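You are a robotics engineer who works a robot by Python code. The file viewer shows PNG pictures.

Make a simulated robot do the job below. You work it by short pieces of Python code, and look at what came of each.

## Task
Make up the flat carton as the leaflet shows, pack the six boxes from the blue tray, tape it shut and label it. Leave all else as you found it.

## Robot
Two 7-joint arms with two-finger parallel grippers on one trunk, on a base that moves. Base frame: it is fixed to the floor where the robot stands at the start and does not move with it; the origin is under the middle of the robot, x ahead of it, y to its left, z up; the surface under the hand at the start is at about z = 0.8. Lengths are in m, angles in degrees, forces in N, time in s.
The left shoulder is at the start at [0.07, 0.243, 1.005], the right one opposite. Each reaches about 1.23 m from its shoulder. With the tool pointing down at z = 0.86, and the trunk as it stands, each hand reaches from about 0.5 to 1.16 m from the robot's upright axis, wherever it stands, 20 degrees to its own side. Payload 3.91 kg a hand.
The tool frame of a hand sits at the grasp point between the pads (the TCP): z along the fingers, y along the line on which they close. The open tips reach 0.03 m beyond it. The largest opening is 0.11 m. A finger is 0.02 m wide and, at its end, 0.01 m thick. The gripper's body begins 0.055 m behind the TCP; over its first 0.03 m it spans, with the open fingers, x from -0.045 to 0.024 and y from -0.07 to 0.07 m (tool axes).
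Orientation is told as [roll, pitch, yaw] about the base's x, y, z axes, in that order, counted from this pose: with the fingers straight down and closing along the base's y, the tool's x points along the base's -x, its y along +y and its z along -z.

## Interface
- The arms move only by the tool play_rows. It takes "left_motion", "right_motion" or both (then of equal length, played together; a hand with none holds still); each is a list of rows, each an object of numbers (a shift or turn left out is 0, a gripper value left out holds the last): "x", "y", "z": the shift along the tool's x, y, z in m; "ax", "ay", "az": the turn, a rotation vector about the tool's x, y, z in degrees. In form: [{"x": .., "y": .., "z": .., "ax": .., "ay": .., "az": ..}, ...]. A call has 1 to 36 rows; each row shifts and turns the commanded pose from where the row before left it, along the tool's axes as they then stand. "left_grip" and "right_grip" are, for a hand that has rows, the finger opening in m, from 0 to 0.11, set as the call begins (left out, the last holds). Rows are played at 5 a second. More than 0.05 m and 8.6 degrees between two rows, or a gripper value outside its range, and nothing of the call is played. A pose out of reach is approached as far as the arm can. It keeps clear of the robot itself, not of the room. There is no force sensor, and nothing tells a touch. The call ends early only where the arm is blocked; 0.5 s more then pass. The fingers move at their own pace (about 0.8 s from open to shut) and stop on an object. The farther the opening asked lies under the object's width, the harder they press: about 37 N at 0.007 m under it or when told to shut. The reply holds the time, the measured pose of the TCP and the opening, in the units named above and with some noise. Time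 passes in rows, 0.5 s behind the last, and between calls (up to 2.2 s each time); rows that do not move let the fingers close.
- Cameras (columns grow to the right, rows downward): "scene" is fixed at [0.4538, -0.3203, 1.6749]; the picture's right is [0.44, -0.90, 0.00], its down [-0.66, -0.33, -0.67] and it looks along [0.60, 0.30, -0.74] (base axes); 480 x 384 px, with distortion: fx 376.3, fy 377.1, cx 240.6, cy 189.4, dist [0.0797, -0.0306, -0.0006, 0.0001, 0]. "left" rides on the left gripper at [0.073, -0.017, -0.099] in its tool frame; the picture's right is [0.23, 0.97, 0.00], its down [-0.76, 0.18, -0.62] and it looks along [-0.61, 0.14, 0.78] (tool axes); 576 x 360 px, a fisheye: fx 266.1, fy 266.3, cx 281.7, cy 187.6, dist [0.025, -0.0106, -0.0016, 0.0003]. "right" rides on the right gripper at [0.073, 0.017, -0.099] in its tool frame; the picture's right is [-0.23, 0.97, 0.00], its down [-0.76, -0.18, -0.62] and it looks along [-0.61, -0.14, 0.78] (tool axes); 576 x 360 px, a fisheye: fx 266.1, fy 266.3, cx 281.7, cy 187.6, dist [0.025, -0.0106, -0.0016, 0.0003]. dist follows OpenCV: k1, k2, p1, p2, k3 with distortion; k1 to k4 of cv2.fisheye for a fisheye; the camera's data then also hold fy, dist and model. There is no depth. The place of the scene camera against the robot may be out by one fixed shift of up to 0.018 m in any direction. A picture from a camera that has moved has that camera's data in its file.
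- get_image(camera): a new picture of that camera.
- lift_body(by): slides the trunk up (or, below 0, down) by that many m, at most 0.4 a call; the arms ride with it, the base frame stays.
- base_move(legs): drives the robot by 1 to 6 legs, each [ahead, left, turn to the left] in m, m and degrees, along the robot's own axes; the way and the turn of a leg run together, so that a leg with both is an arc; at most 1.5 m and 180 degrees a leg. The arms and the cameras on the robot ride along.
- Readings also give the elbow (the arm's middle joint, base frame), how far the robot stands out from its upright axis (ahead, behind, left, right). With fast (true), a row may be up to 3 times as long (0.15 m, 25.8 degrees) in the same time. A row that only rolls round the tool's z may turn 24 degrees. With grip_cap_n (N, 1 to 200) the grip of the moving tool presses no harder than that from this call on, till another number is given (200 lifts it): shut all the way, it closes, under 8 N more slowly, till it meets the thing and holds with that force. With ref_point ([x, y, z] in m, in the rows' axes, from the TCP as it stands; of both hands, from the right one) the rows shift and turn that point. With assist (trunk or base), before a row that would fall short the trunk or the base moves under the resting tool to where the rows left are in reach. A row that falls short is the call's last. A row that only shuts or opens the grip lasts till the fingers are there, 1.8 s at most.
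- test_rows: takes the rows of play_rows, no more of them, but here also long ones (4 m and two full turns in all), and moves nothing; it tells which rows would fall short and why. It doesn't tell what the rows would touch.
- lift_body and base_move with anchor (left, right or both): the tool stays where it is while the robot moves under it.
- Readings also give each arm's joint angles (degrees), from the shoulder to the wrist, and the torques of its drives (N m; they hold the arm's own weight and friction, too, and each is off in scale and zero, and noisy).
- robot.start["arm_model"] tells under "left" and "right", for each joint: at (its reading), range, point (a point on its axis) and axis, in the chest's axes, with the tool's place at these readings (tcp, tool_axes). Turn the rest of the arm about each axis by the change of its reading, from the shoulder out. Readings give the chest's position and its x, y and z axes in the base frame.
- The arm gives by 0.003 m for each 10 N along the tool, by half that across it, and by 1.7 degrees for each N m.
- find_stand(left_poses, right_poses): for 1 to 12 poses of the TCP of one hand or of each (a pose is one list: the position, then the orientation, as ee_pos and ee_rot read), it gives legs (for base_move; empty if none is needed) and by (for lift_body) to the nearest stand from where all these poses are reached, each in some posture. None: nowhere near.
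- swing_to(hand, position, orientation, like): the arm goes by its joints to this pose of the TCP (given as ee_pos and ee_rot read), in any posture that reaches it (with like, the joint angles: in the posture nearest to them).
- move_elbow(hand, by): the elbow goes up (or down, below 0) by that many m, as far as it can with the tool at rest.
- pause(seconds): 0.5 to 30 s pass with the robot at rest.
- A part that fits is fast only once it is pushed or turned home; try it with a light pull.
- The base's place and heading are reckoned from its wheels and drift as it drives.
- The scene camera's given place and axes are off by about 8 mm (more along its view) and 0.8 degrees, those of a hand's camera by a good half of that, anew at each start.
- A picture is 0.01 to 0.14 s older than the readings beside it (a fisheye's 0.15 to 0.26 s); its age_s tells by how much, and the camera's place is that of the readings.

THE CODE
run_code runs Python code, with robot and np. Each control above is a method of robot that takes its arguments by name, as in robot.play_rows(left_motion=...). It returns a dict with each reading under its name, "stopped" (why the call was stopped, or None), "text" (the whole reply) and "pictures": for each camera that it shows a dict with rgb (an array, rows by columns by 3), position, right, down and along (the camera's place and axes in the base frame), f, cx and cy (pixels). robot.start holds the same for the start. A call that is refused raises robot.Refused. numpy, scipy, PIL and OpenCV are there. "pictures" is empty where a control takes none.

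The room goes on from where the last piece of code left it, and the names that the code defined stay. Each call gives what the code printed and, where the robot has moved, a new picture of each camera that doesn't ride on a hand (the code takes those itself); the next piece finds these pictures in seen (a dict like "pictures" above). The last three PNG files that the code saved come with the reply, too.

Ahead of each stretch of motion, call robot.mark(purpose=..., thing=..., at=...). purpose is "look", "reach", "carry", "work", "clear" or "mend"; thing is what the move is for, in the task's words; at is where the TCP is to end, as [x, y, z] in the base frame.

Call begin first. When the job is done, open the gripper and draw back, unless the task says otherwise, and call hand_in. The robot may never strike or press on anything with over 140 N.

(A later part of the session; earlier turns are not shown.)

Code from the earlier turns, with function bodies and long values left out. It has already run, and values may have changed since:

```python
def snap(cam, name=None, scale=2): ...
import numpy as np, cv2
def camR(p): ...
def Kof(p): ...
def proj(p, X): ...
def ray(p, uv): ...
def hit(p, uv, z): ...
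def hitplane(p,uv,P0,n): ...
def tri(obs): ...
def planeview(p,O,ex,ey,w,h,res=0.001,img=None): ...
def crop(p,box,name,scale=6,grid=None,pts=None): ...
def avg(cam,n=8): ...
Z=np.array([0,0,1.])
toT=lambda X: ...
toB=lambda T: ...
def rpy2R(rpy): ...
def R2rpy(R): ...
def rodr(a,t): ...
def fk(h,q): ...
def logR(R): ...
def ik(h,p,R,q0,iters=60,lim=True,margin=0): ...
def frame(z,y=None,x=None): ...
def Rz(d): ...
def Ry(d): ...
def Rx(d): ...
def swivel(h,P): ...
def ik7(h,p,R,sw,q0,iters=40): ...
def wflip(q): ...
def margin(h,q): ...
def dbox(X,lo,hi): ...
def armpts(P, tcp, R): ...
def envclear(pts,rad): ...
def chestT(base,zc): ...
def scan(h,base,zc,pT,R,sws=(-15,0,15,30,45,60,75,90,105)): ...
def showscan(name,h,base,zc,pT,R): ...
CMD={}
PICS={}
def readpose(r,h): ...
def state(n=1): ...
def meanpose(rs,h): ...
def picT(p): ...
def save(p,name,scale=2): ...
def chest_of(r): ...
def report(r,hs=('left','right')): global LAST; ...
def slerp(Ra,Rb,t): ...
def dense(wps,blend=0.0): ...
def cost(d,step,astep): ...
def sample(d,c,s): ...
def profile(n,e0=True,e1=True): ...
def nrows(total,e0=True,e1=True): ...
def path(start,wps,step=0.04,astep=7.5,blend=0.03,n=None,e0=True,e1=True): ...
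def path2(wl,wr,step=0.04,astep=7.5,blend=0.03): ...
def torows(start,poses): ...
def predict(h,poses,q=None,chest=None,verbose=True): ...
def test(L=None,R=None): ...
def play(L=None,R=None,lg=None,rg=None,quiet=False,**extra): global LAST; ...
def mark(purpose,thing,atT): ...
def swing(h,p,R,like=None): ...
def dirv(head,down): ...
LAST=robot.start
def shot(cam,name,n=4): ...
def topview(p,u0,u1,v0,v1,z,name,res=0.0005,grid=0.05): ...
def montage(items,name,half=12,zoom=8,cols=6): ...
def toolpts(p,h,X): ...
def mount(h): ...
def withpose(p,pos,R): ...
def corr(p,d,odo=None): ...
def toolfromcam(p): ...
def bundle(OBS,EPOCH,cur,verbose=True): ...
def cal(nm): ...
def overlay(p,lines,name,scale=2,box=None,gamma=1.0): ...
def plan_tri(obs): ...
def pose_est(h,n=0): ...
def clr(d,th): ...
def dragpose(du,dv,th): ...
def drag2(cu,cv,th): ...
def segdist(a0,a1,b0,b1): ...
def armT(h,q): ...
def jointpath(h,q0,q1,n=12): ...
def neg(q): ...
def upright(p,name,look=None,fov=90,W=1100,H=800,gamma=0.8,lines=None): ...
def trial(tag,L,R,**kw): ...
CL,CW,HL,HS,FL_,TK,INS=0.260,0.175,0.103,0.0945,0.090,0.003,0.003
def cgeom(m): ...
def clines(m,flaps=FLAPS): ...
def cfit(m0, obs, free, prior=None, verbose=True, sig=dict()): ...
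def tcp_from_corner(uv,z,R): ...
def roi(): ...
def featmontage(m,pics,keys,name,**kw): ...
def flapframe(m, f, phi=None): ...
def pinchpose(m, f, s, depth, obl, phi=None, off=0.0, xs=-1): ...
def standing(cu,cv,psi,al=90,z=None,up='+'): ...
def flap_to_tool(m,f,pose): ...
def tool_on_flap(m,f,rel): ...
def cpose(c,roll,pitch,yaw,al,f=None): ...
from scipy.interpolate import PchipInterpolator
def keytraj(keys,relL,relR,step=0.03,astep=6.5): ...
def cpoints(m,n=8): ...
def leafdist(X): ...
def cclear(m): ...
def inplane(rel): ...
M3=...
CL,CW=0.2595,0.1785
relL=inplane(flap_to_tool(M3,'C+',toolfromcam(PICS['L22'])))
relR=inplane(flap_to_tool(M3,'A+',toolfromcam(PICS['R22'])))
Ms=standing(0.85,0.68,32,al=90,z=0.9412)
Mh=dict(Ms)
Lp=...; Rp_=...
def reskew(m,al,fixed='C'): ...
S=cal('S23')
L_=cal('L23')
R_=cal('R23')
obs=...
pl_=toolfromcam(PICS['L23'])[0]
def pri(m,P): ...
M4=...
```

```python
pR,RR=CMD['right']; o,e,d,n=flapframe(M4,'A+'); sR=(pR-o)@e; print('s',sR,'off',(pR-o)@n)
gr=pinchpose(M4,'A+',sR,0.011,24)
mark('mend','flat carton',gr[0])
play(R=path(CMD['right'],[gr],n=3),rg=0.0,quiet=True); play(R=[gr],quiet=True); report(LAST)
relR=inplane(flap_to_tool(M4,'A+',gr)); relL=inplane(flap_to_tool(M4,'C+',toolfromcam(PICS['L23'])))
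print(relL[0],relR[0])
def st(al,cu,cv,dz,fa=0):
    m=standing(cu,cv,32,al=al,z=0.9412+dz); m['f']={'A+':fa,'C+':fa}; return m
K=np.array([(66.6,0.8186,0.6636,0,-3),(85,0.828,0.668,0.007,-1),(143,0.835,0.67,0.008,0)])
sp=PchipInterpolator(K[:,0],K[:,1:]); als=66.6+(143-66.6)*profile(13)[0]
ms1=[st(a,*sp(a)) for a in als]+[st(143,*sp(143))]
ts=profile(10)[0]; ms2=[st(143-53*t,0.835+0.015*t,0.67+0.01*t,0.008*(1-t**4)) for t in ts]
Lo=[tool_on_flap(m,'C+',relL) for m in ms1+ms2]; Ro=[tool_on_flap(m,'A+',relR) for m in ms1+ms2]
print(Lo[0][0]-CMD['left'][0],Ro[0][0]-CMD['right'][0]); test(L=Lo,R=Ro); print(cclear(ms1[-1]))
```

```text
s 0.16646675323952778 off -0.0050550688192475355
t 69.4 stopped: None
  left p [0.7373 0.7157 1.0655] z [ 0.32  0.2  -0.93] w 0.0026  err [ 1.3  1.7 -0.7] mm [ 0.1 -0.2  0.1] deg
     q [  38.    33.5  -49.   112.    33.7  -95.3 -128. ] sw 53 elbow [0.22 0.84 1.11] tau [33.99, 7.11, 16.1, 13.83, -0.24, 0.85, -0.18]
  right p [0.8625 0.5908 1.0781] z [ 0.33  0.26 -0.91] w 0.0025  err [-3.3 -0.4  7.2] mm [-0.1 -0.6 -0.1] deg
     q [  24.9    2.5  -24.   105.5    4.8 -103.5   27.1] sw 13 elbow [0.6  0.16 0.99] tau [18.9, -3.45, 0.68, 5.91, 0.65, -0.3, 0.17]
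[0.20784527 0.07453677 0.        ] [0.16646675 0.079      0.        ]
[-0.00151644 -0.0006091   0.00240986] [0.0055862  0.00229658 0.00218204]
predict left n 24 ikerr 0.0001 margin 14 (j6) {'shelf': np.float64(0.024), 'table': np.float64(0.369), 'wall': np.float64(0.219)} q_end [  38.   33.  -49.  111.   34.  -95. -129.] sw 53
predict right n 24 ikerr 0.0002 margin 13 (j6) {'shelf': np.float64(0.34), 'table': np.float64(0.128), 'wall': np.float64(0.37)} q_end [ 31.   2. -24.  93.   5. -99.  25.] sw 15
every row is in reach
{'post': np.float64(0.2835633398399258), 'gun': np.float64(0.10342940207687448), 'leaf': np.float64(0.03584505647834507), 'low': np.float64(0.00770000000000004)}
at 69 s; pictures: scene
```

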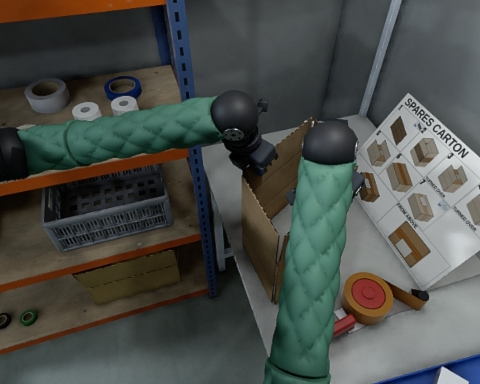

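```python
pe,Re=pose_est('right')
CMD['right']=(CMD['right'][0]+[-0.0015,0,0.0015],CMD['right'][1])
relR=inplane(flap_to_tool(M4,'A+',(pe,gr[1]))); print(relR[0])
Ro=[tool_on_flap(m,'A+',relR) for m in ms1+ms2]
mark('work','flat carton',Ro[-1][0])
n1=len(ms1)
play(L=Lo[:n1],R=Ro[:n1]); shot('left','L24'); shot('right','R24'); shot('scene','S24')
overlay(cal('L24'),clines(ms1[-1]),'b.png',2,gamma=0.6); overlay(cal('R24'),clines(ms1[-1]),'c.png',2,gamma=0.6)
```

```text
right cam-derived err [-2.9  0.5  7.3] reading err [-3.3 -0.4  7.2]
[0.16385674 0.08612662 0.        ]
t 72.3 stopped: None
  left p [0.6819 0.6409 1.0755] z [ 0.3   0.21 -0.93] w 0.0031  err [2.1 4.5 0.3] mm [0.  0.8 1.8] deg
     q [  34.8   33.   -51.2  122.2   30.7 -102.7 -119.8] sw 51 elbow [0.21 0.82 1.09] tau [29.73, 4.75, 13.67, 16.38, 0.58, 1.88, -1.07]
  right p [0.9525 0.6784 1.0869] z [ 0.34  0.21 -0.92] w 0.0034  err [-0.3 -1.9  0.1] mm [-0.9 -0.1  1.4] deg
     q [ 36.9  -0.3 -25.2  86.5   4.9 -98.3  24.4] sw 15 elbow [0.66 0.24 1.06] tau [32.13, -9.26, 3.79, 12.84, 0.29, 1.06, 0.73]
at 72 s; pictures: scene, b.png, c.png
```

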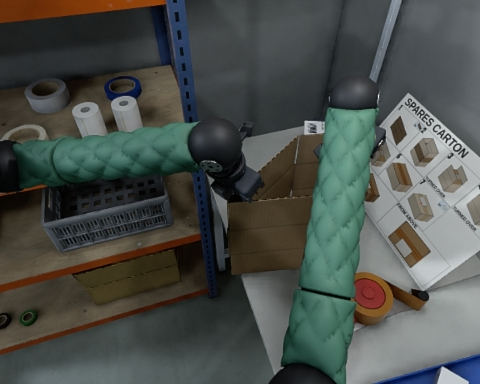

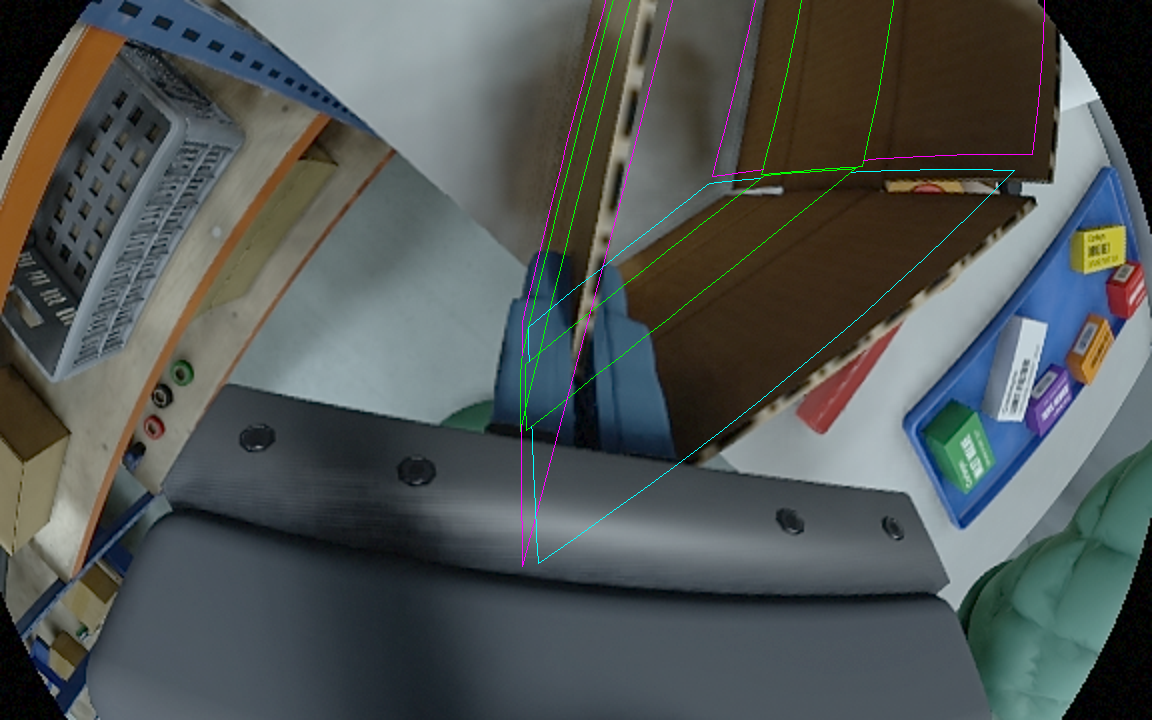

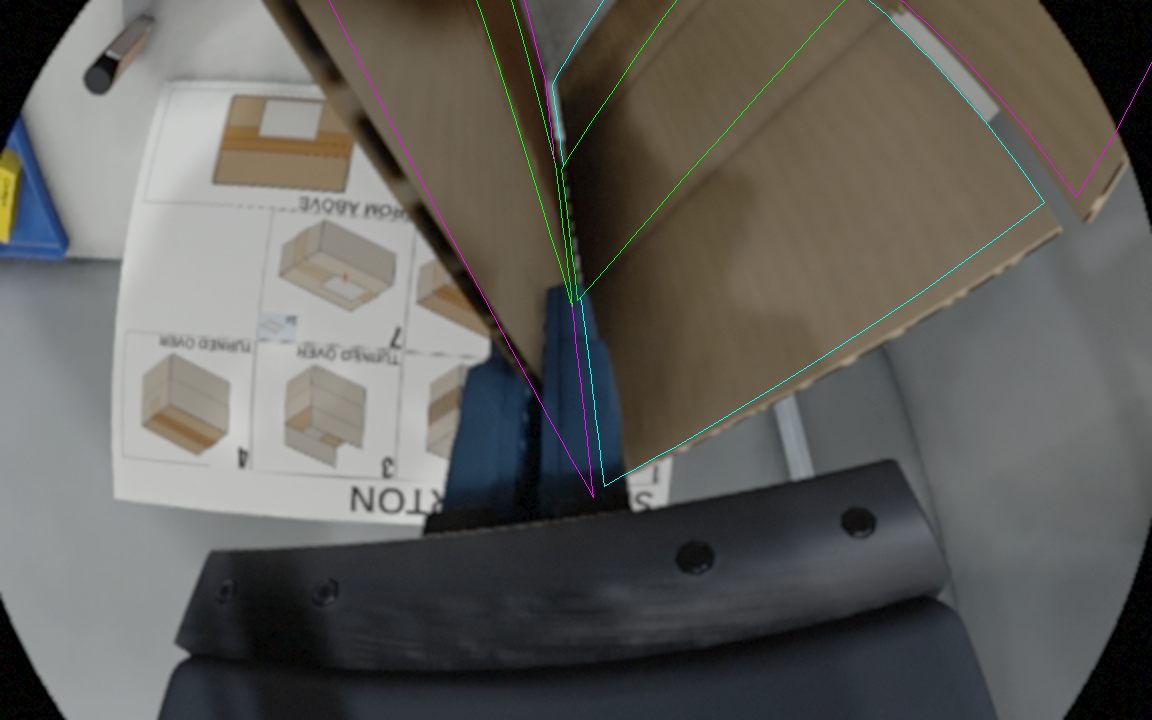

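```python
S=cal('S24'); L_=cal('L24'); R_=cal('R24')
obs=[(L_,'A-0i',(366,94)),(L_,'A+0i',(525,91)),(L_,'D+1i',(515.5,99)),(L_,'D-1i',(361.5,97.5)),(L_,'A+r0i',(443,90.5)),(R_,'C+0i',(540,110)),(R_,'B+1i',(529,114)),(R_,'B-0i',(275.5,42)),(R_,'C+r0i',(449.5,2)),(S,'D-0',(232,275)),(S,'D+0',(227.5,202.5))]
pl_=toolfromcam(PICS['L24'])[0]; pr_=toolfromcam(PICS['R24'])[0]
def pri(m,P):
    o,e,d,n=flapframe(m,'A+'); o2,e2,d2,n2=flapframe(m,'C+'); return [((pr_-o)@n)/0.001,((pl_-o2)@n2)/0.001]
M5=cfit(ms1[-1],obs,['x','y','z','rx','ry','rz','al','A+','C+'],pri)
for h,f,pp in (('left','C+','L24'),('right','A+','R24')):
    rel=flap_to_tool(M5,f,toolfromcam(PICS[pp])); print(h,rel[0].round(4),rel[1][:,2].round(3))
```

```text
A-0i:1.9 A+0i:3.3 D+1i:2.9 D-1i:3.1 A+r0i:0.1 C+0i:0.8 B+1i:5.3 B-0i:4.8 C+r0i:0.6 D-0:3.6 D+0:1.3
x 3.9(0.7) y 0.6(0.6) z -2.2(1.0) rx -0.0(0.3) ry -0.1(0.4) rz 4.1(0.4) al -11.4(0.6) A+ 2.8(1.1) C+ 0.5(0.8)
c [0.8389 0.6706 0.947 ] ea [0.808 0.589 0.001] h [-0.002  0.     1.   ] al 131.6 {'A+': 2.8, 'C+': 0.5, 'B+': 0.0, 'D+': 0.0, 'A-': 0.0, 'B-': 0.0, 'C-': 0.0, 'D-': 0.0}
left [0.2153 0.0768 0.0006] [-0.362 -0.932 -0.011]
right [ 0.1704  0.0878 -0.0021] [ 0.401 -0.916 -0.015]
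at 72 s; pictures: none, as the robot has not moved
```

```python
relL=inplane(flap_to_tool(M5,'C+',toolfromcam(PICS['L24']))); relR=inplane(flap_to_tool(M5,'A+',toolfromcam(PICS['R24'])))
ts=profile(10)[0]; ms2=[st(138-52*t,0.836+0.014*t,0.67+0.01*t,0.008*(1-t**4)) for t in ts]
Lo=[tool_on_flap(m,'C+',relL) for m in ms2]; Ro=[tool_on_flap(m,'A+',relR) for m in ms2]
print(Lo[0][0]-CMD['left'][0],Ro[0][0]-CMD['right'][0])
play(L=Lo,R=Ro)
mark('clear','flat carton',CMD['right'][0]+[0,0,0.06])
play(R=[CMD['right']]*2,rg=0.05)
shot('left','L25'); shot('right','R25'); shot('scene','S25'); report(LAST,['left'])
overlay(cal('L25'),clines(ms2[-1]),'b.png',2,gamma=0.6); overlay(cal('R25'),clines(ms2[-1]),'c.png',2,gamma=0.6)
```

```text
[-0.00271202  0.00852789  0.00222798] [ 0.00542435 -0.00794944  0.00163491]
t 74.6 stopped: None
  left p [0.7388 0.7157 1.07  ] z [ 0.3   0.2  -0.93] w 0.003  err [3.2 2.2 0.5] mm [0.3 0.5 0.7] deg
     q [  38.7   33.5  -49.3  112.2   34.4  -96.8 -127.2] sw 53 elbow [0.22 0.84 1.12] tau [33.46, 5.2, 15.63, 14.82, 0.27, 1.89, -0.42]
  right p [0.9254 0.6213 1.0798] z [ 0.34  0.21 -0.92] w 0.003  err [-1.  -1.4 -0.7] mm [-0.7 -0.3  0.5] deg
     q [  31.5    2.5  -24.3   95.8    4.9 -101.8   24.8] sw 15 elbow [0.64 0.19 1.02] tau [28.43, -8.6, 2.99, 13.55, 0.63, 0.77, 0.42]
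t 75.7 stopped: None
  right p [0.9262 0.6224 1.0799] z [ 0.34  0.21 -0.92] w 0.0503  err [-0.1 -0.3 -0.6] mm [-0.1 -0.1 -0.1] deg
     q [  31.4    2.3  -24.1   95.8    4.8 -101.5   25.3] sw 15 elbow [0.64 0.19 1.02] tau [29.2, -1.49, 5.02, 13.32, -0.27, 0.39, 0.04]
t 75.7 stopped: None
  left p [0.7378 0.714  1.0685] z [ 0.31  0.19 -0.93] w 0.003  err [ 2.3  0.5 -1. ] mm [-0.2  0.1  0.2] deg
     q [  38.5   33.6  -49.   112.3   34.8  -96.  -127.7] sw 53 elbow [0.22 0.84 1.12] tau [33.16, 9.69, 16.69, 12.37, -0.51, 0.47, -0.26]
at 76 s; pictures: scene, b.png, c.png
```

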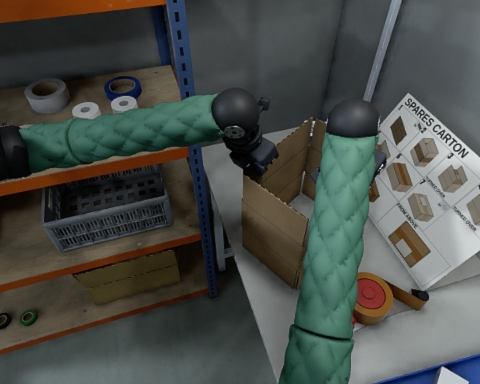

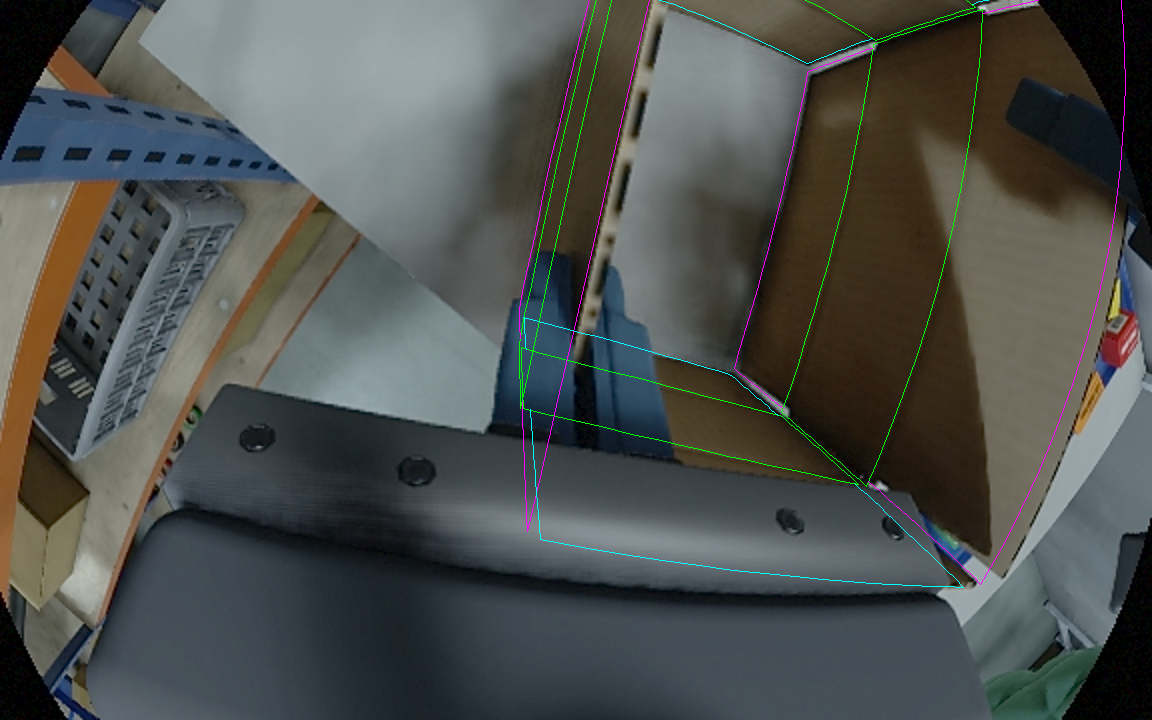

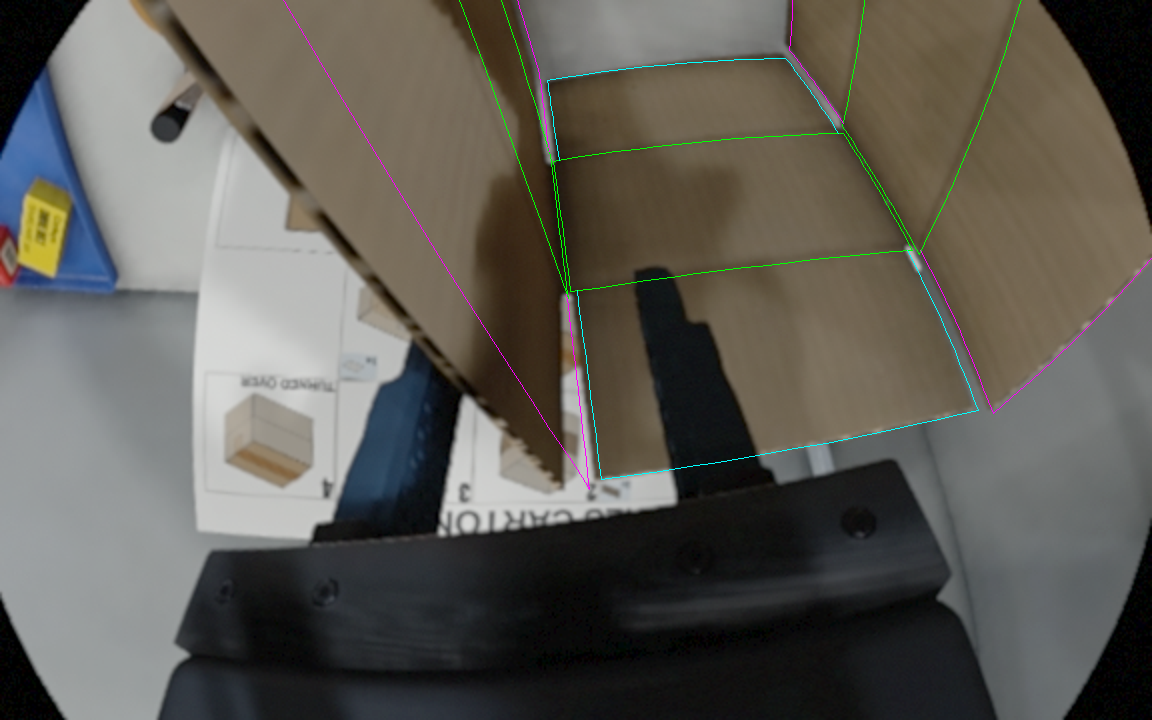

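```python
S=cal('S25'); L_=cal('L25'); R_=cal('R25'); M6=dict(ms2[-1]); M6['f']={'A+':-7}
featmontage(M6,[('L',L_),('R',R_),('S',S)],{'L':['A-1i','A-r1i','B-0i','A+r1i','A-0i','A+0i'],'R':['B-0i','B-1i','C-0i','B+r1i','B+0i','C+0i','B+1i','A+1i'],'S':['C+0','D+0','D-0','D-1']},'a.png',half=12,zoom=8)
```

```text
at 76 s; pictures: a.png
```

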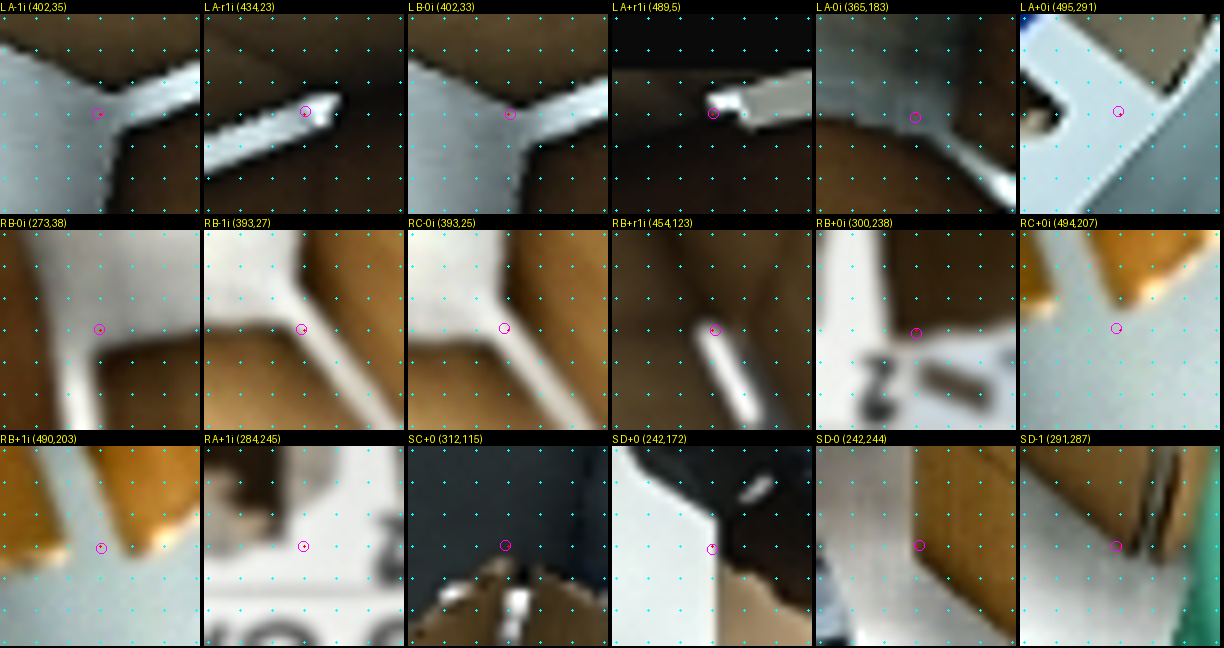

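```python
obs=[(L_,'A-1i',(404.5,37.3)),(L_,'B-0i',(404,32.7)),(L_,'A-r1i',(437,24.3)),(L_,'A+r1i',(493,6.8)),(L_,'A-0i',(369,185.5)),(L_,'A+0i',(500.5,289)),
(R_,'B-0i',(272,40.5)),(R_,'B-1i',(391,26.3)),(R_,'C-0i',(392.3,21)),(R_,'B+r1i',(452,122.5)),(R_,'B+0i',(297,239.5)),(R_,'C+0i',(493.5,205)),(R_,'B+1i',(486,203.5)),(R_,'A+1i',(282,245)),
(S,'C+0',(312,117)),(S,'D-0',(241.3,245.5)),(S,'D+0',(242.6,174.3)),(S,'D-1',(292.3,288.2))]
pl_=toolfromcam(PICS['L25'])[0]
def pri(m,P):
    o2,e2,d2,n2=flapframe(m,'C+'); return [((pl_-o2)@n2)/0.001]+[(P[k][2]-0.8)/0.002 for k in ('A-0','A-1','C-0','C-1')]
M6=cfit(M6,obs,['x','y','z','rx','ry','rz','al','A+','C+','D+','B+','A-','B-','D-'],pri,sig={'A-':2,'B-':2,'D-':2,'D+':2,'B+':2})
def level(m,al=90):
    # squared, level copy: heading halfway between the long walls and the normal of the short ones
    psi=np.degrees(np.arctan2(m['R'][1,0],m['R'][0,0]))+(m['al']-90)/2*np.sign(m['R'][2,2])
    q=standing(m['c'][0],m['c'][1],psi,al,z=m['c'][2],up='+' if m['R'][2,2]>0 else '-'); return q,psi
def pushpose(m,f,phi,R,r=0.074,s=None,gap=0.0,half=(0.0095,0.0)):
    # fingertips (rectangle +-half in tool x,y) touch the outer face of flap f at angle phi
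    o,e,d,n=flapframe(m,f,phi); Lf=CL if f[0] in 'AC' else CW; s=Lf/2 if s is None else s
    tip=o+e*s+d*r-n*(TK/2+gap+half[0]*abs(R[:,0]@n)+half[1]*abs(R[:,1]@n))
    return tip-0.03*R[:,2],R
Mq,psi=level(M6); ea=dirv(psi,0); eb=dirv(psi+90,0); print(psi)
def RLf(t): return frame(-ea*np.sin(np.radians(t))-Z*np.cos(np.radians(t)),x=ea)
def RRn(t): return frame(ea*np.sin(np.radians(t))-Z*np.cos(np.radians(t)),x=-ea)
PH=125*profile(13)[0]
Lf=[pushpose(Mq,'B+',p,RLf(8+p*0.04)) for p in PH]; Rf=[pushpose(Mq,'D+',p,RRn(22)) for p in PH]
L0_=pushpose(Mq,'B+',0,RLf(8),gap=0.014); R0p=pushpose(Mq,'D+',0,RRn(22),gap=0.014)
pL,RL=CMD['left']; pR,RR=CMD['right']
wl=[(pL+[0,0,0.062],RL),(L0_[0]*[1,1,0]+[0,0,1.135]+eb*0.045-ea*0.08,slerp(RL,L0_[1],0.7)),(L0_[0]*[1,1,0]+[0,0,1.13]+ea*0.005,L0_[1]),L0_]
wr=[(pR+[0,0,0.052],RR),(R0p[0]*[1,1,0]+[0,0,1.135]-eb*0.06+ea*0.08,R0p[1]),(R0p[0]*[1,1,0]+[0,0,1.13]-ea*0.005,R0p[1]),R0p]
La,Ra=path2(wl,wr,step=0.035,blend=0.012)
test(L=La+Lf,R=Ra+Rf)
```

```text
A-1i:0.5 B-0i:0.4 A-r1i:1.3 A+r1i:2.4 A-0i:0.4 A+0i:0.7 B-0i:1.3 B-1i:0.5 C-0i:1.8 B+r1i:1.4 B+0i:1.1 C+0i:0.6 B+1i:0.5 A+1i:0.4 C+0:1.6 D-0:0.9 D+0:0.8 D-1:0.5
x 1.0(0.6) y -4.0(0.7) z 0.7(0.5) rx -0.3(0.2) ry 0.6(0.2) rz 0.2(0.2) al 1.1(0.5) A+ 1.0(0.7) C+ -2.0(0.8) D+ -1.1(1.4) B+ -1.6(1.0) A- -1.6(0.9) B- -2.4(0.8) D- -0.3(1.2)
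c [0.851  0.676  0.9419] ea [ 0.846  0.533 -0.012] h [0.011 0.005 1.   ] al 87.1 {'A+': -6.0, 'B+': -1.6, 'C+': -2.0, 'D+': -1.1, 'A-': -1.6, 'B-': -2.4, 'C-': 0.0, 'D-': -0.3}
30.790573305907493
predict left n 25 ikerr 0.0002 margin 6 (j6) {'shelf': np.float64(0.015), 'table': np.float64(0.297), 'wall': np.float64(0.21)} q_end [  53.   10.  -52.   61.   52. -105. -144.] sw 47
predict right n 25 ikerr 0.0002 margin 0 (j6) {'shelf': np.float64(0.301), 'table': np.float64(0.13), 'wall': np.float64(0.398)} q_end [ 32.  13. -49.  99.  15. -96.  52.] sw 35
every row is in reach
at 76 s; pictures: scene
```

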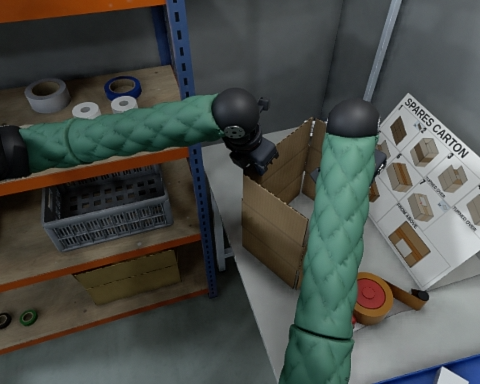

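```python
def RRt(p): return RRn(30-p*0.065)
R0p=pushpose(Mq,'D+',0,RRt(0),gap=0.014)
wr=[(pR+[0,0,0.052],RR),(R0p[0]*[1,1,0]+[0,0,1.13]-eb*0.06+ea*0.08,R0p[1]),(R0p[0]*[1,1,0]+[0,0,1.125]-ea*0.005,R0p[1]),R0p]
La,Ra=path2(wl,wr,step=0.035,blend=0.012)
play(L=[CMD['left']],R=[CMD['right']],lg=0.08,rg=0.08,quiet=True)
mark('reach','short flaps',R0p[0])
play(L=La,R=Ra); pose_est('left'); pose_est('right')
shot('left','L26'); shot('right','R26'); shot('scene','S26')
overlay(cal('L26'),clines(M6),'b.png',2,gamma=0.6); overlay(cal('R26'),clines(M6),'c.png',2,gamma=0.6)
```

```text
t 80.4 stopped: None
  left p [0.9883 0.7576 1.0933] z [-0.12 -0.07 -0.99] w 0.0797  err [0.8 0.3 0.4] mm [ 0.  -0.2  0. ] deg
     q [  65.2    8.8  -56.2   53.3   56.7 -102.6 -146.3] sw 54 elbow [0.5  0.75 1.26] tau [52.27, -1.06, 14.3, 11.88, -0.09, 0.06, -0.21]
  right p [0.7066 0.59   1.0895] z [ 0.43  0.26 -0.87] w 0.0796  err [0.3 0.2 0.4] mm [-0.1  0.1  0.1] deg
     q [  17.4    1.   -37.1  118.7   -8.2 -108.    35.6] sw 12 elbow [0.52 0.15 0.96] tau [19.62, -9.88, 4.29, 11.56, -0.24, 0.25, 0.09]
left cam-derived err [ 0.5 -0.5 -0.7] reading err [0.8 0.3 0.4]
right cam-derived err [ 0.5  1.7 -1.4] reading err [0.3 0.2 0.4]
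at 80 s; pictures: scene, b.png, c.png
```

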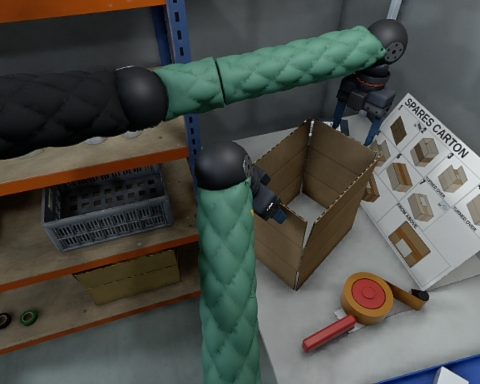

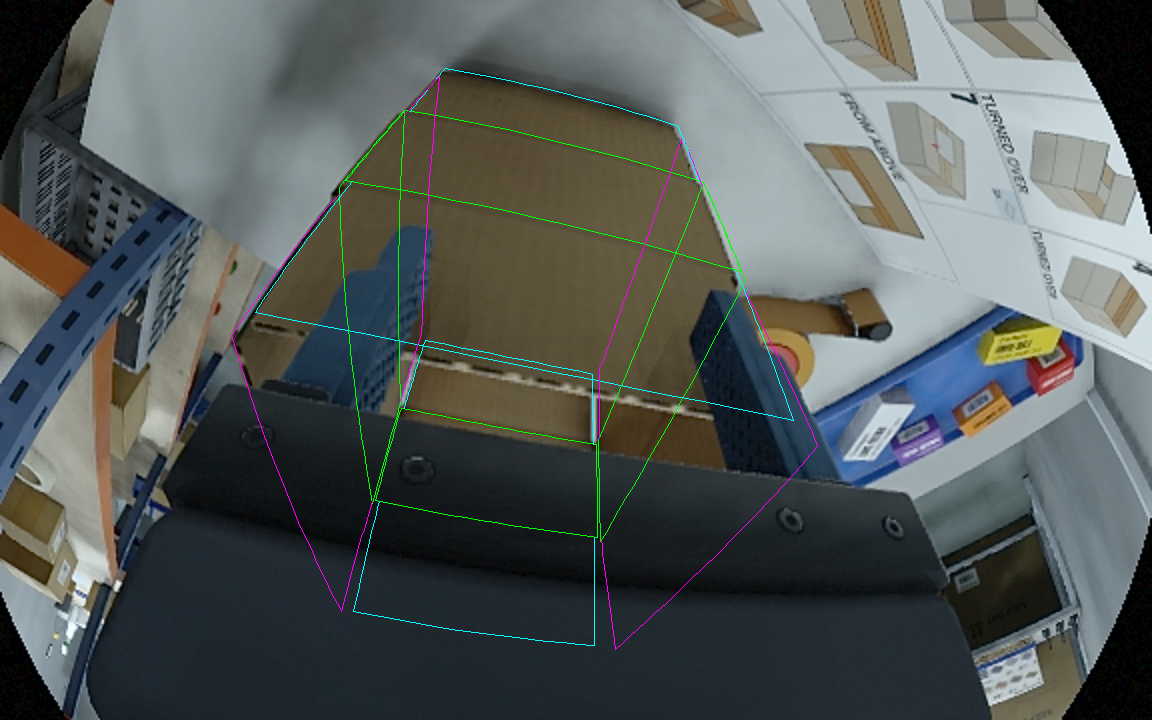

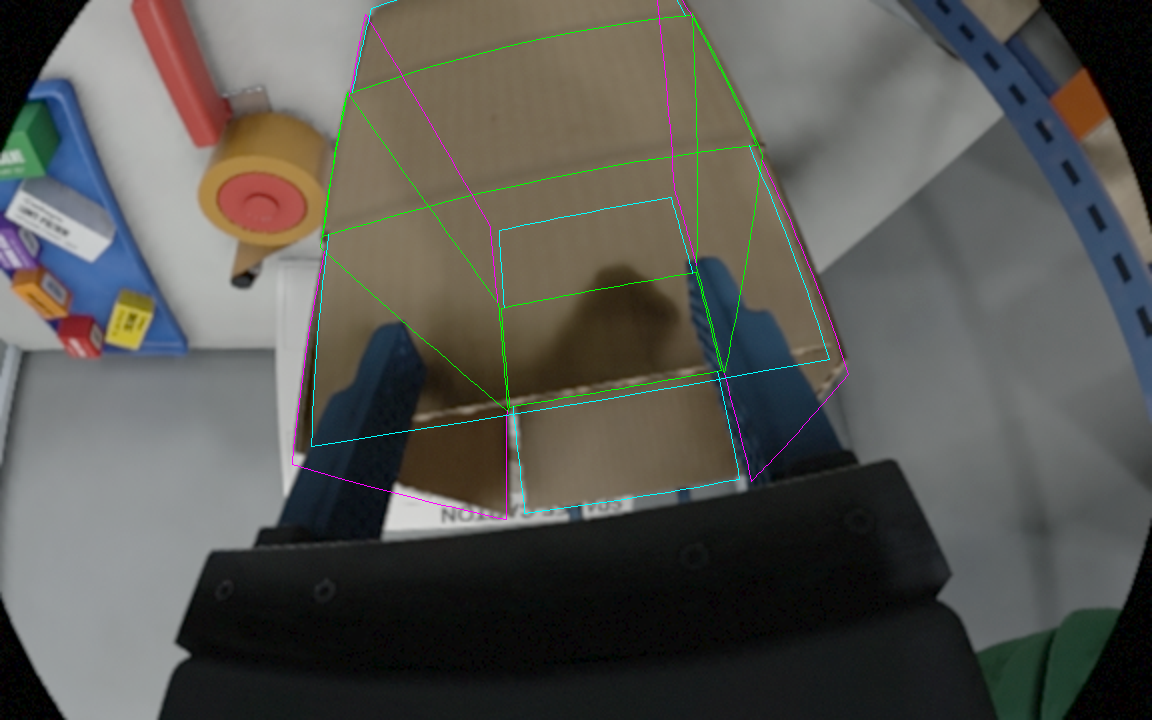

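```python
def RLt(p): return RLf(8+p*0.04)
PH=-6+108*profile(13)[0]
Lf=[pushpose(Mq,'B+',p,RLt(p)) for p in PH]; Rf=[pushpose(Mq,'D+',p,RRt(p)) for p in PH]
mark('work','short flaps',Rf[-1][0])
play(L=Lf,R=Rf); pose_est('left'); pose_est('right')
shot('left','L27'); shot('right','R27'); shot('scene','S27')
M7=dict(Mq); M7['f']={'B+':102,'D+':102,'A+':-6}
overlay(cal('L27'),clines(M7),'b.png',2,gamma=0.6); overlay(cal('R27'),clines(M7),'c.png',2,gamma=0.6)
```

```text
t 83.4 stopped: None
  left p [0.9065 0.7103 1.0105] z [-0.18 -0.11 -0.98] w 0.0797  err [1.8 2.3 2.1] mm [ 0.1 -0.   0.2] deg
     q [  57.1   15.   -60.3   67.4   60.6 -102.8 -138. ] sw 57 elbow [0.44 0.78 1.19] tau [44.54, 1.96, 14.89, 10.74, -0.16, -0.05, -0.27]
  right p [0.7915 0.6414 1.0111] z [ 0.35  0.2  -0.92] w 0.0795  err [-1.3  0.1  3. ] mm [ 0.1 -0.3 -0.1] deg
     q [  21.7   -0.4  -32.2  101.6   -2.5 -100.1   33.6] sw 12 elbow [0.55 0.17 0.97] tau [22.71, -8.73, 4.57, 10.75, -0.13, -0.13, 0.21]
left cam-derived err [1.5 0.3 1.1] reading err [1.8 2.3 2.1]
right cam-derived err [-0.   1.3  2.4] reading err [-1.3  0.1  3. ]
at 83 s; pictures: scene, b.png, c.png
```

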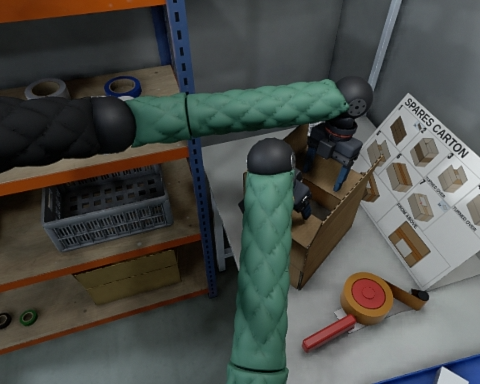

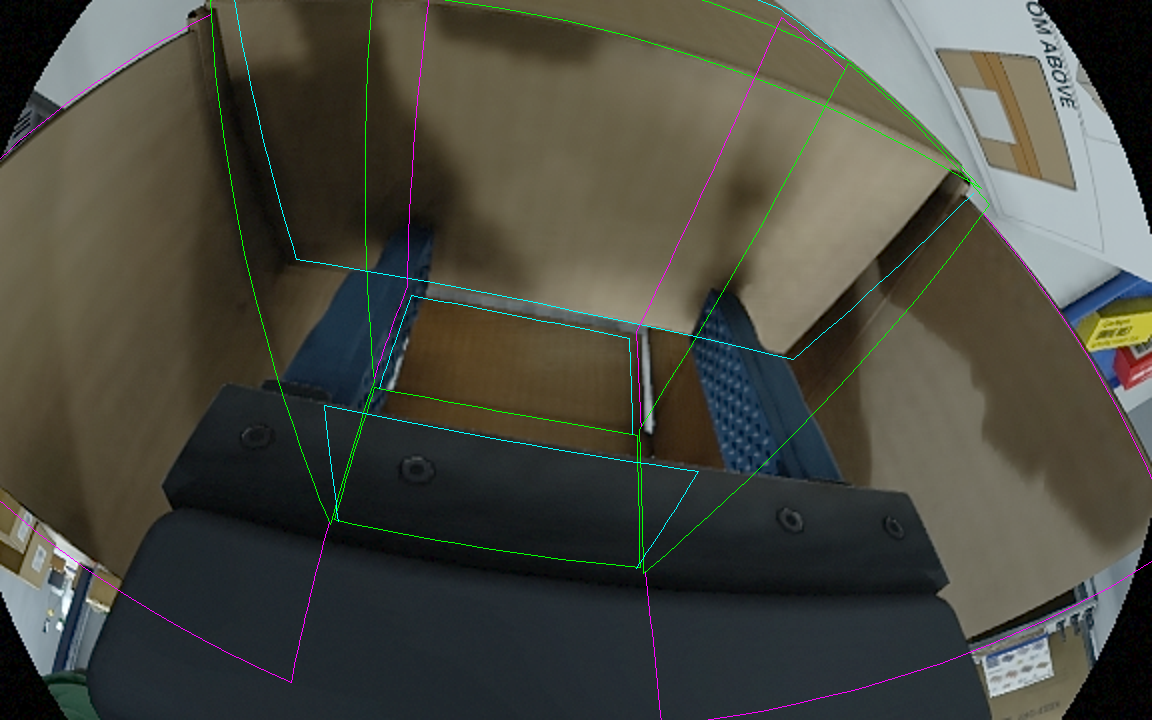

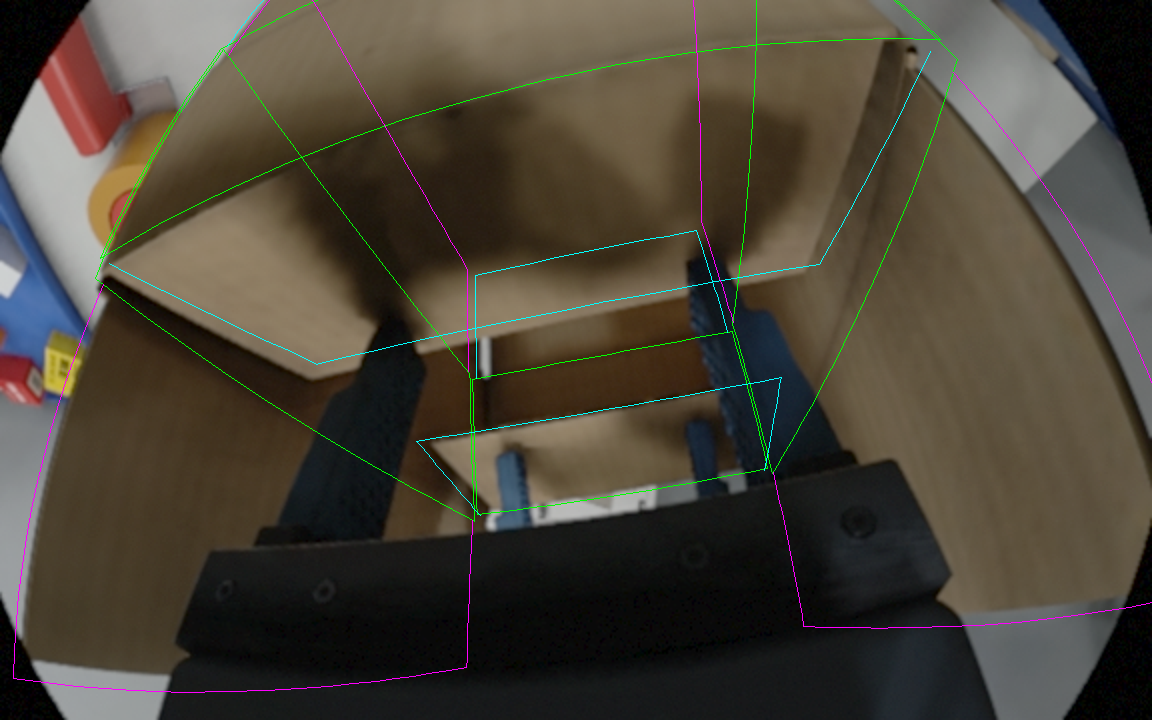

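```python
PH=102-42*profile(4)[0]
play(L=[pushpose(Mq,'B+',p,RLt(p)) for p in PH],R=[pushpose(Mq,'D+',p,RRt(p)) for p in PH]); pose_est('left'); pose_est('right')
shot('left','L28'); shot('right','R28'); shot('scene','S28')
M7['f']={'B+':60,'D+':60,'A+':-6}
overlay(cal('L28'),clines(M7,['B+','D+']),'b.png',2,gamma=0.6); overlay(cal('R28'),clines(M7,['B+','D+']),'c.png',2,gamma=0.6)
```

```text
t 84.7 stopped: None
  left p [0.9162 0.7147 1.06  ] z [-0.15 -0.1  -0.98] w 0.0797  err [2.1 1.1 0.3] mm [-0.2 -0.   0.1] deg
     q [  59.4   15.3  -58.9   69.1   61.4 -104.9 -137.3] sw 56 elbow [0.44 0.79 1.21] tau [48.45, 0.21, 16.08, 11.03, -0.04, 0.14, -0.2]
  right p [0.7821 0.6334 1.0568] z [ 0.38  0.22 -0.9 ] w 0.0793  err [-0.2 -1.7  1.9] mm [-0.1 -0.  -0.1] deg
     q [  22.4   -0.5  -32.5  106.4   -3.6 -103.6   33.4] sw 12 elbow [0.55 0.18 0.98] tau [25.2, -9.4, 4.54, 12.0, -0.54, 0.46, 0.17]
left cam-derived err [2.  2.3 0.6] reading err [2.1 1.1 0.3]
right cam-derived err [1.1 0.9 1.5] reading err [-0.2 -1.7  1.9]
at 85 s; pictures: scene, b.png, c.png
```

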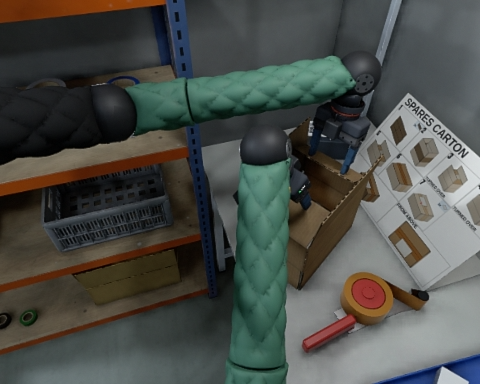

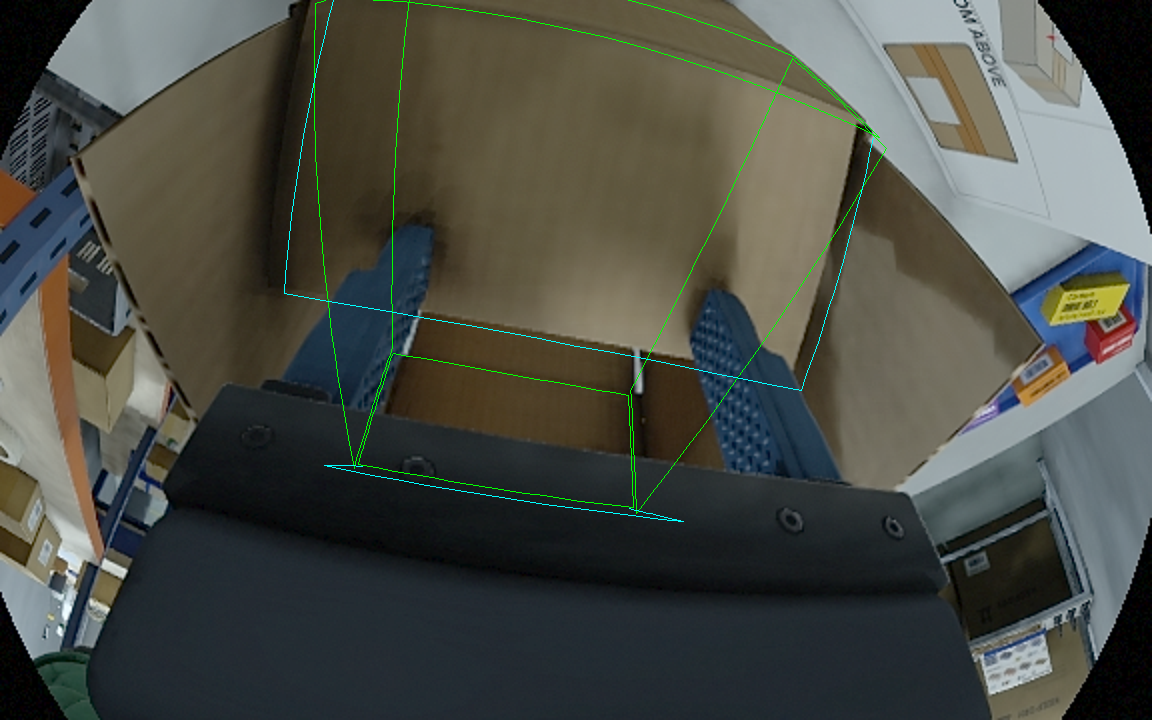

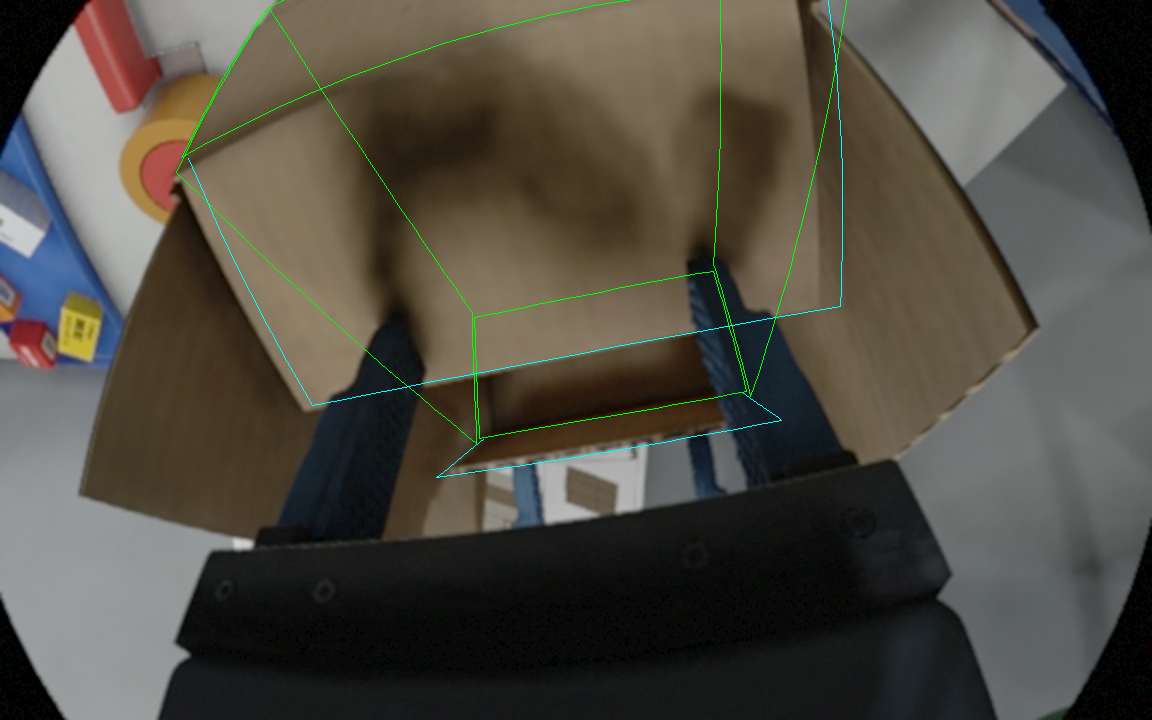

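```python
S=cal('S28'); L_=cal('L28'); R_=cal('R28')
obs=[(L_,'A+1i',(521,173)),(L_,'C+0i',(38,79)),(L_,'B+r0',(428.5,62)),(L_,'B+1',(138,142)),(R_,'A+0i',(40,246)),(R_,'C+1i',(518,164)),(R_,'D+1',(152,206)),(R_,'D+r1',(92.5,87.5)),(R_,'B+0',(227,236)),(S,'A-0',(302.5,284))]
M7['f']={'B+':60,'D+':60,'A+':-6}
def pri(m,P): return [(P[k][2]-0.8)/0.002 for k in ('A-0','A-1','C-0','C-1')]
M8=cfit(M7,obs,['x','y','z','rx','ry','rz','al','A+','C+','D+','B+'],pri)
overlay(L_,clines(M8,['A+','B+','C+','D+']),'b.png',2,gamma=0.6); overlay(R_,clines(M8,['A+','B+','C+','D+']),'c.png',2,gamma=0.6)
```

```text
A+1i:0.1 C+0i:0.6 B+r0:2.7 B+1:2.8 A+0i:0.7 C+1i:0.6 D+1:1.0 D+r1:1.7 B+0:3.5 A-0:6.0
x 1.9(0.6) y 2.0(0.6) z 0.2(0.2) rx 0.2(0.2) ry -0.3(0.1) rz 3.1(0.2) al -1.9(0.2) A+ -1.7(0.8) C+ -1.5(0.6) D+ -1.0(0.8) B+ 3.0(1.0)
c [0.8529 0.678  0.9421] ea [0.83  0.558 0.007] h [-0.006 -0.004  1.   ] al 88.1 {'B+': 63.0, 'D+': 59.0, 'A+': -7.7, 'C+': -1.5, 'A-': 0.0, 'B-': 0.0, 'C-': 0.0, 'D-': 0.0}
at 85 s; pictures: b.png, c.png
```

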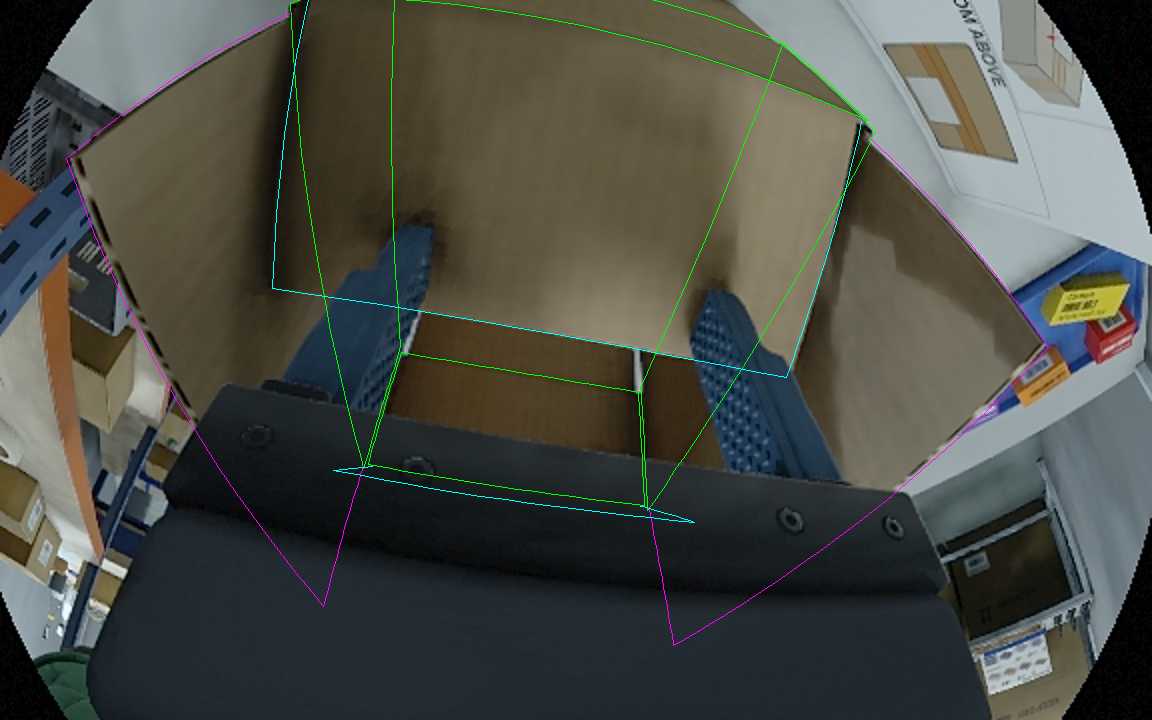

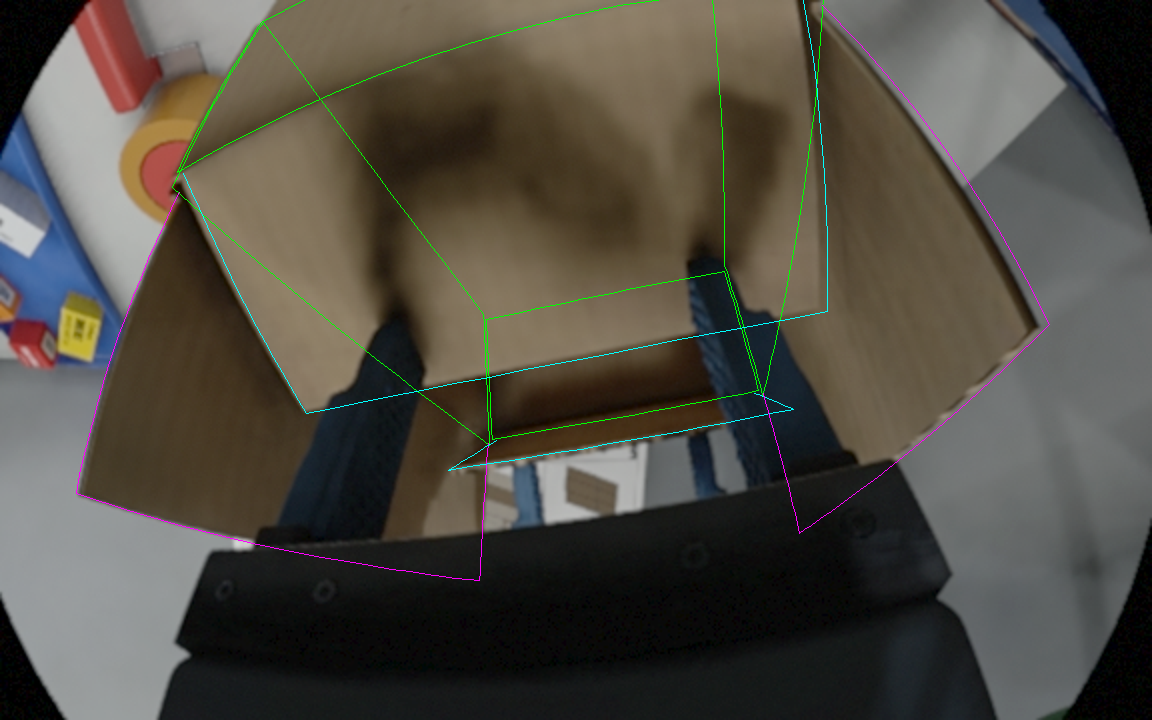

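```python
Mq,psi=level(M8); Mq['c'][2]=0.9415; ea=dirv(psi,0); eb=dirv(psi+90,0); print(psi)
PH=np.r_[60+80*profile(8)[0],140,140-62*profile(6)[0]]
Lf=[pushpose(Mq,'B+',p,RLt(p)) for p in PH]; Rf=[pushpose(Mq,'D+',p,RRt(p)) for p in PH]
test(L=Lf,R=Rf)
play(L=Lf,R=Rf)
shot('left','L29'); shot('right','R29'); shot('scene','S29')
M7=dict(M8); M7['f']={'B+':92,'D+':92,'A+':-7}
overlay(cal('L29'),clines(M7,['B+','D+']),'b.png',2,gamma=0.6); overlay(cal('R29'),clines(M7,['B+','D+']),'c.png',2,gamma=0.6)
```

```text
32.91305922396511
predict left n 15 ikerr 0.0002 margin 11 (j6) {'shelf': np.float64(0.078), 'table': np.float64(0.302), 'wall': np.float64(0.273)} q_end [  58.   15.  -59.   67.   61. -103. -136.] sw 56
predict right n 15 ikerr 0.0002 margin 14 (j6) {'shelf': np.float64(0.306), 'table': np.float64(0.131), 'wall': np.float64(0.49)} q_end [  23.   -0.  -32.  102.   -1. -100.   31.] sw 13
every row is in reach
t 88.0 stopped: None
  left p [0.9062 0.7148 1.0374] z [-0.16 -0.11 -0.98] w 0.0797  err [0.  2.2 2.2] mm [-0.2 -0.   0. ] deg
     q [  58.2   16.   -59.7   69.3   61.9 -103.7 -135.3] sw 57 elbow [0.43 0.79 1.2 ] tau [47.96, 0.36, 16.27, 11.46, -0.09, 0.02, -0.15]
  right p [0.7928 0.6409 1.0354] z [ 0.35  0.22 -0.91] w 0.0793  err [-0.7  1.3  0.5] mm [-0.3  0.2  0.1] deg
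     q [  22.8   -0.1  -32.2  103.5   -1.3 -101.5   31.5] sw 13 elbow [0.56 0.18 0.98] tau [23.58, -7.11, 4.69, 11.67, -0.15, 0.4, -0.12]
at 88 s; pictures: scene, b.png, c.png
```

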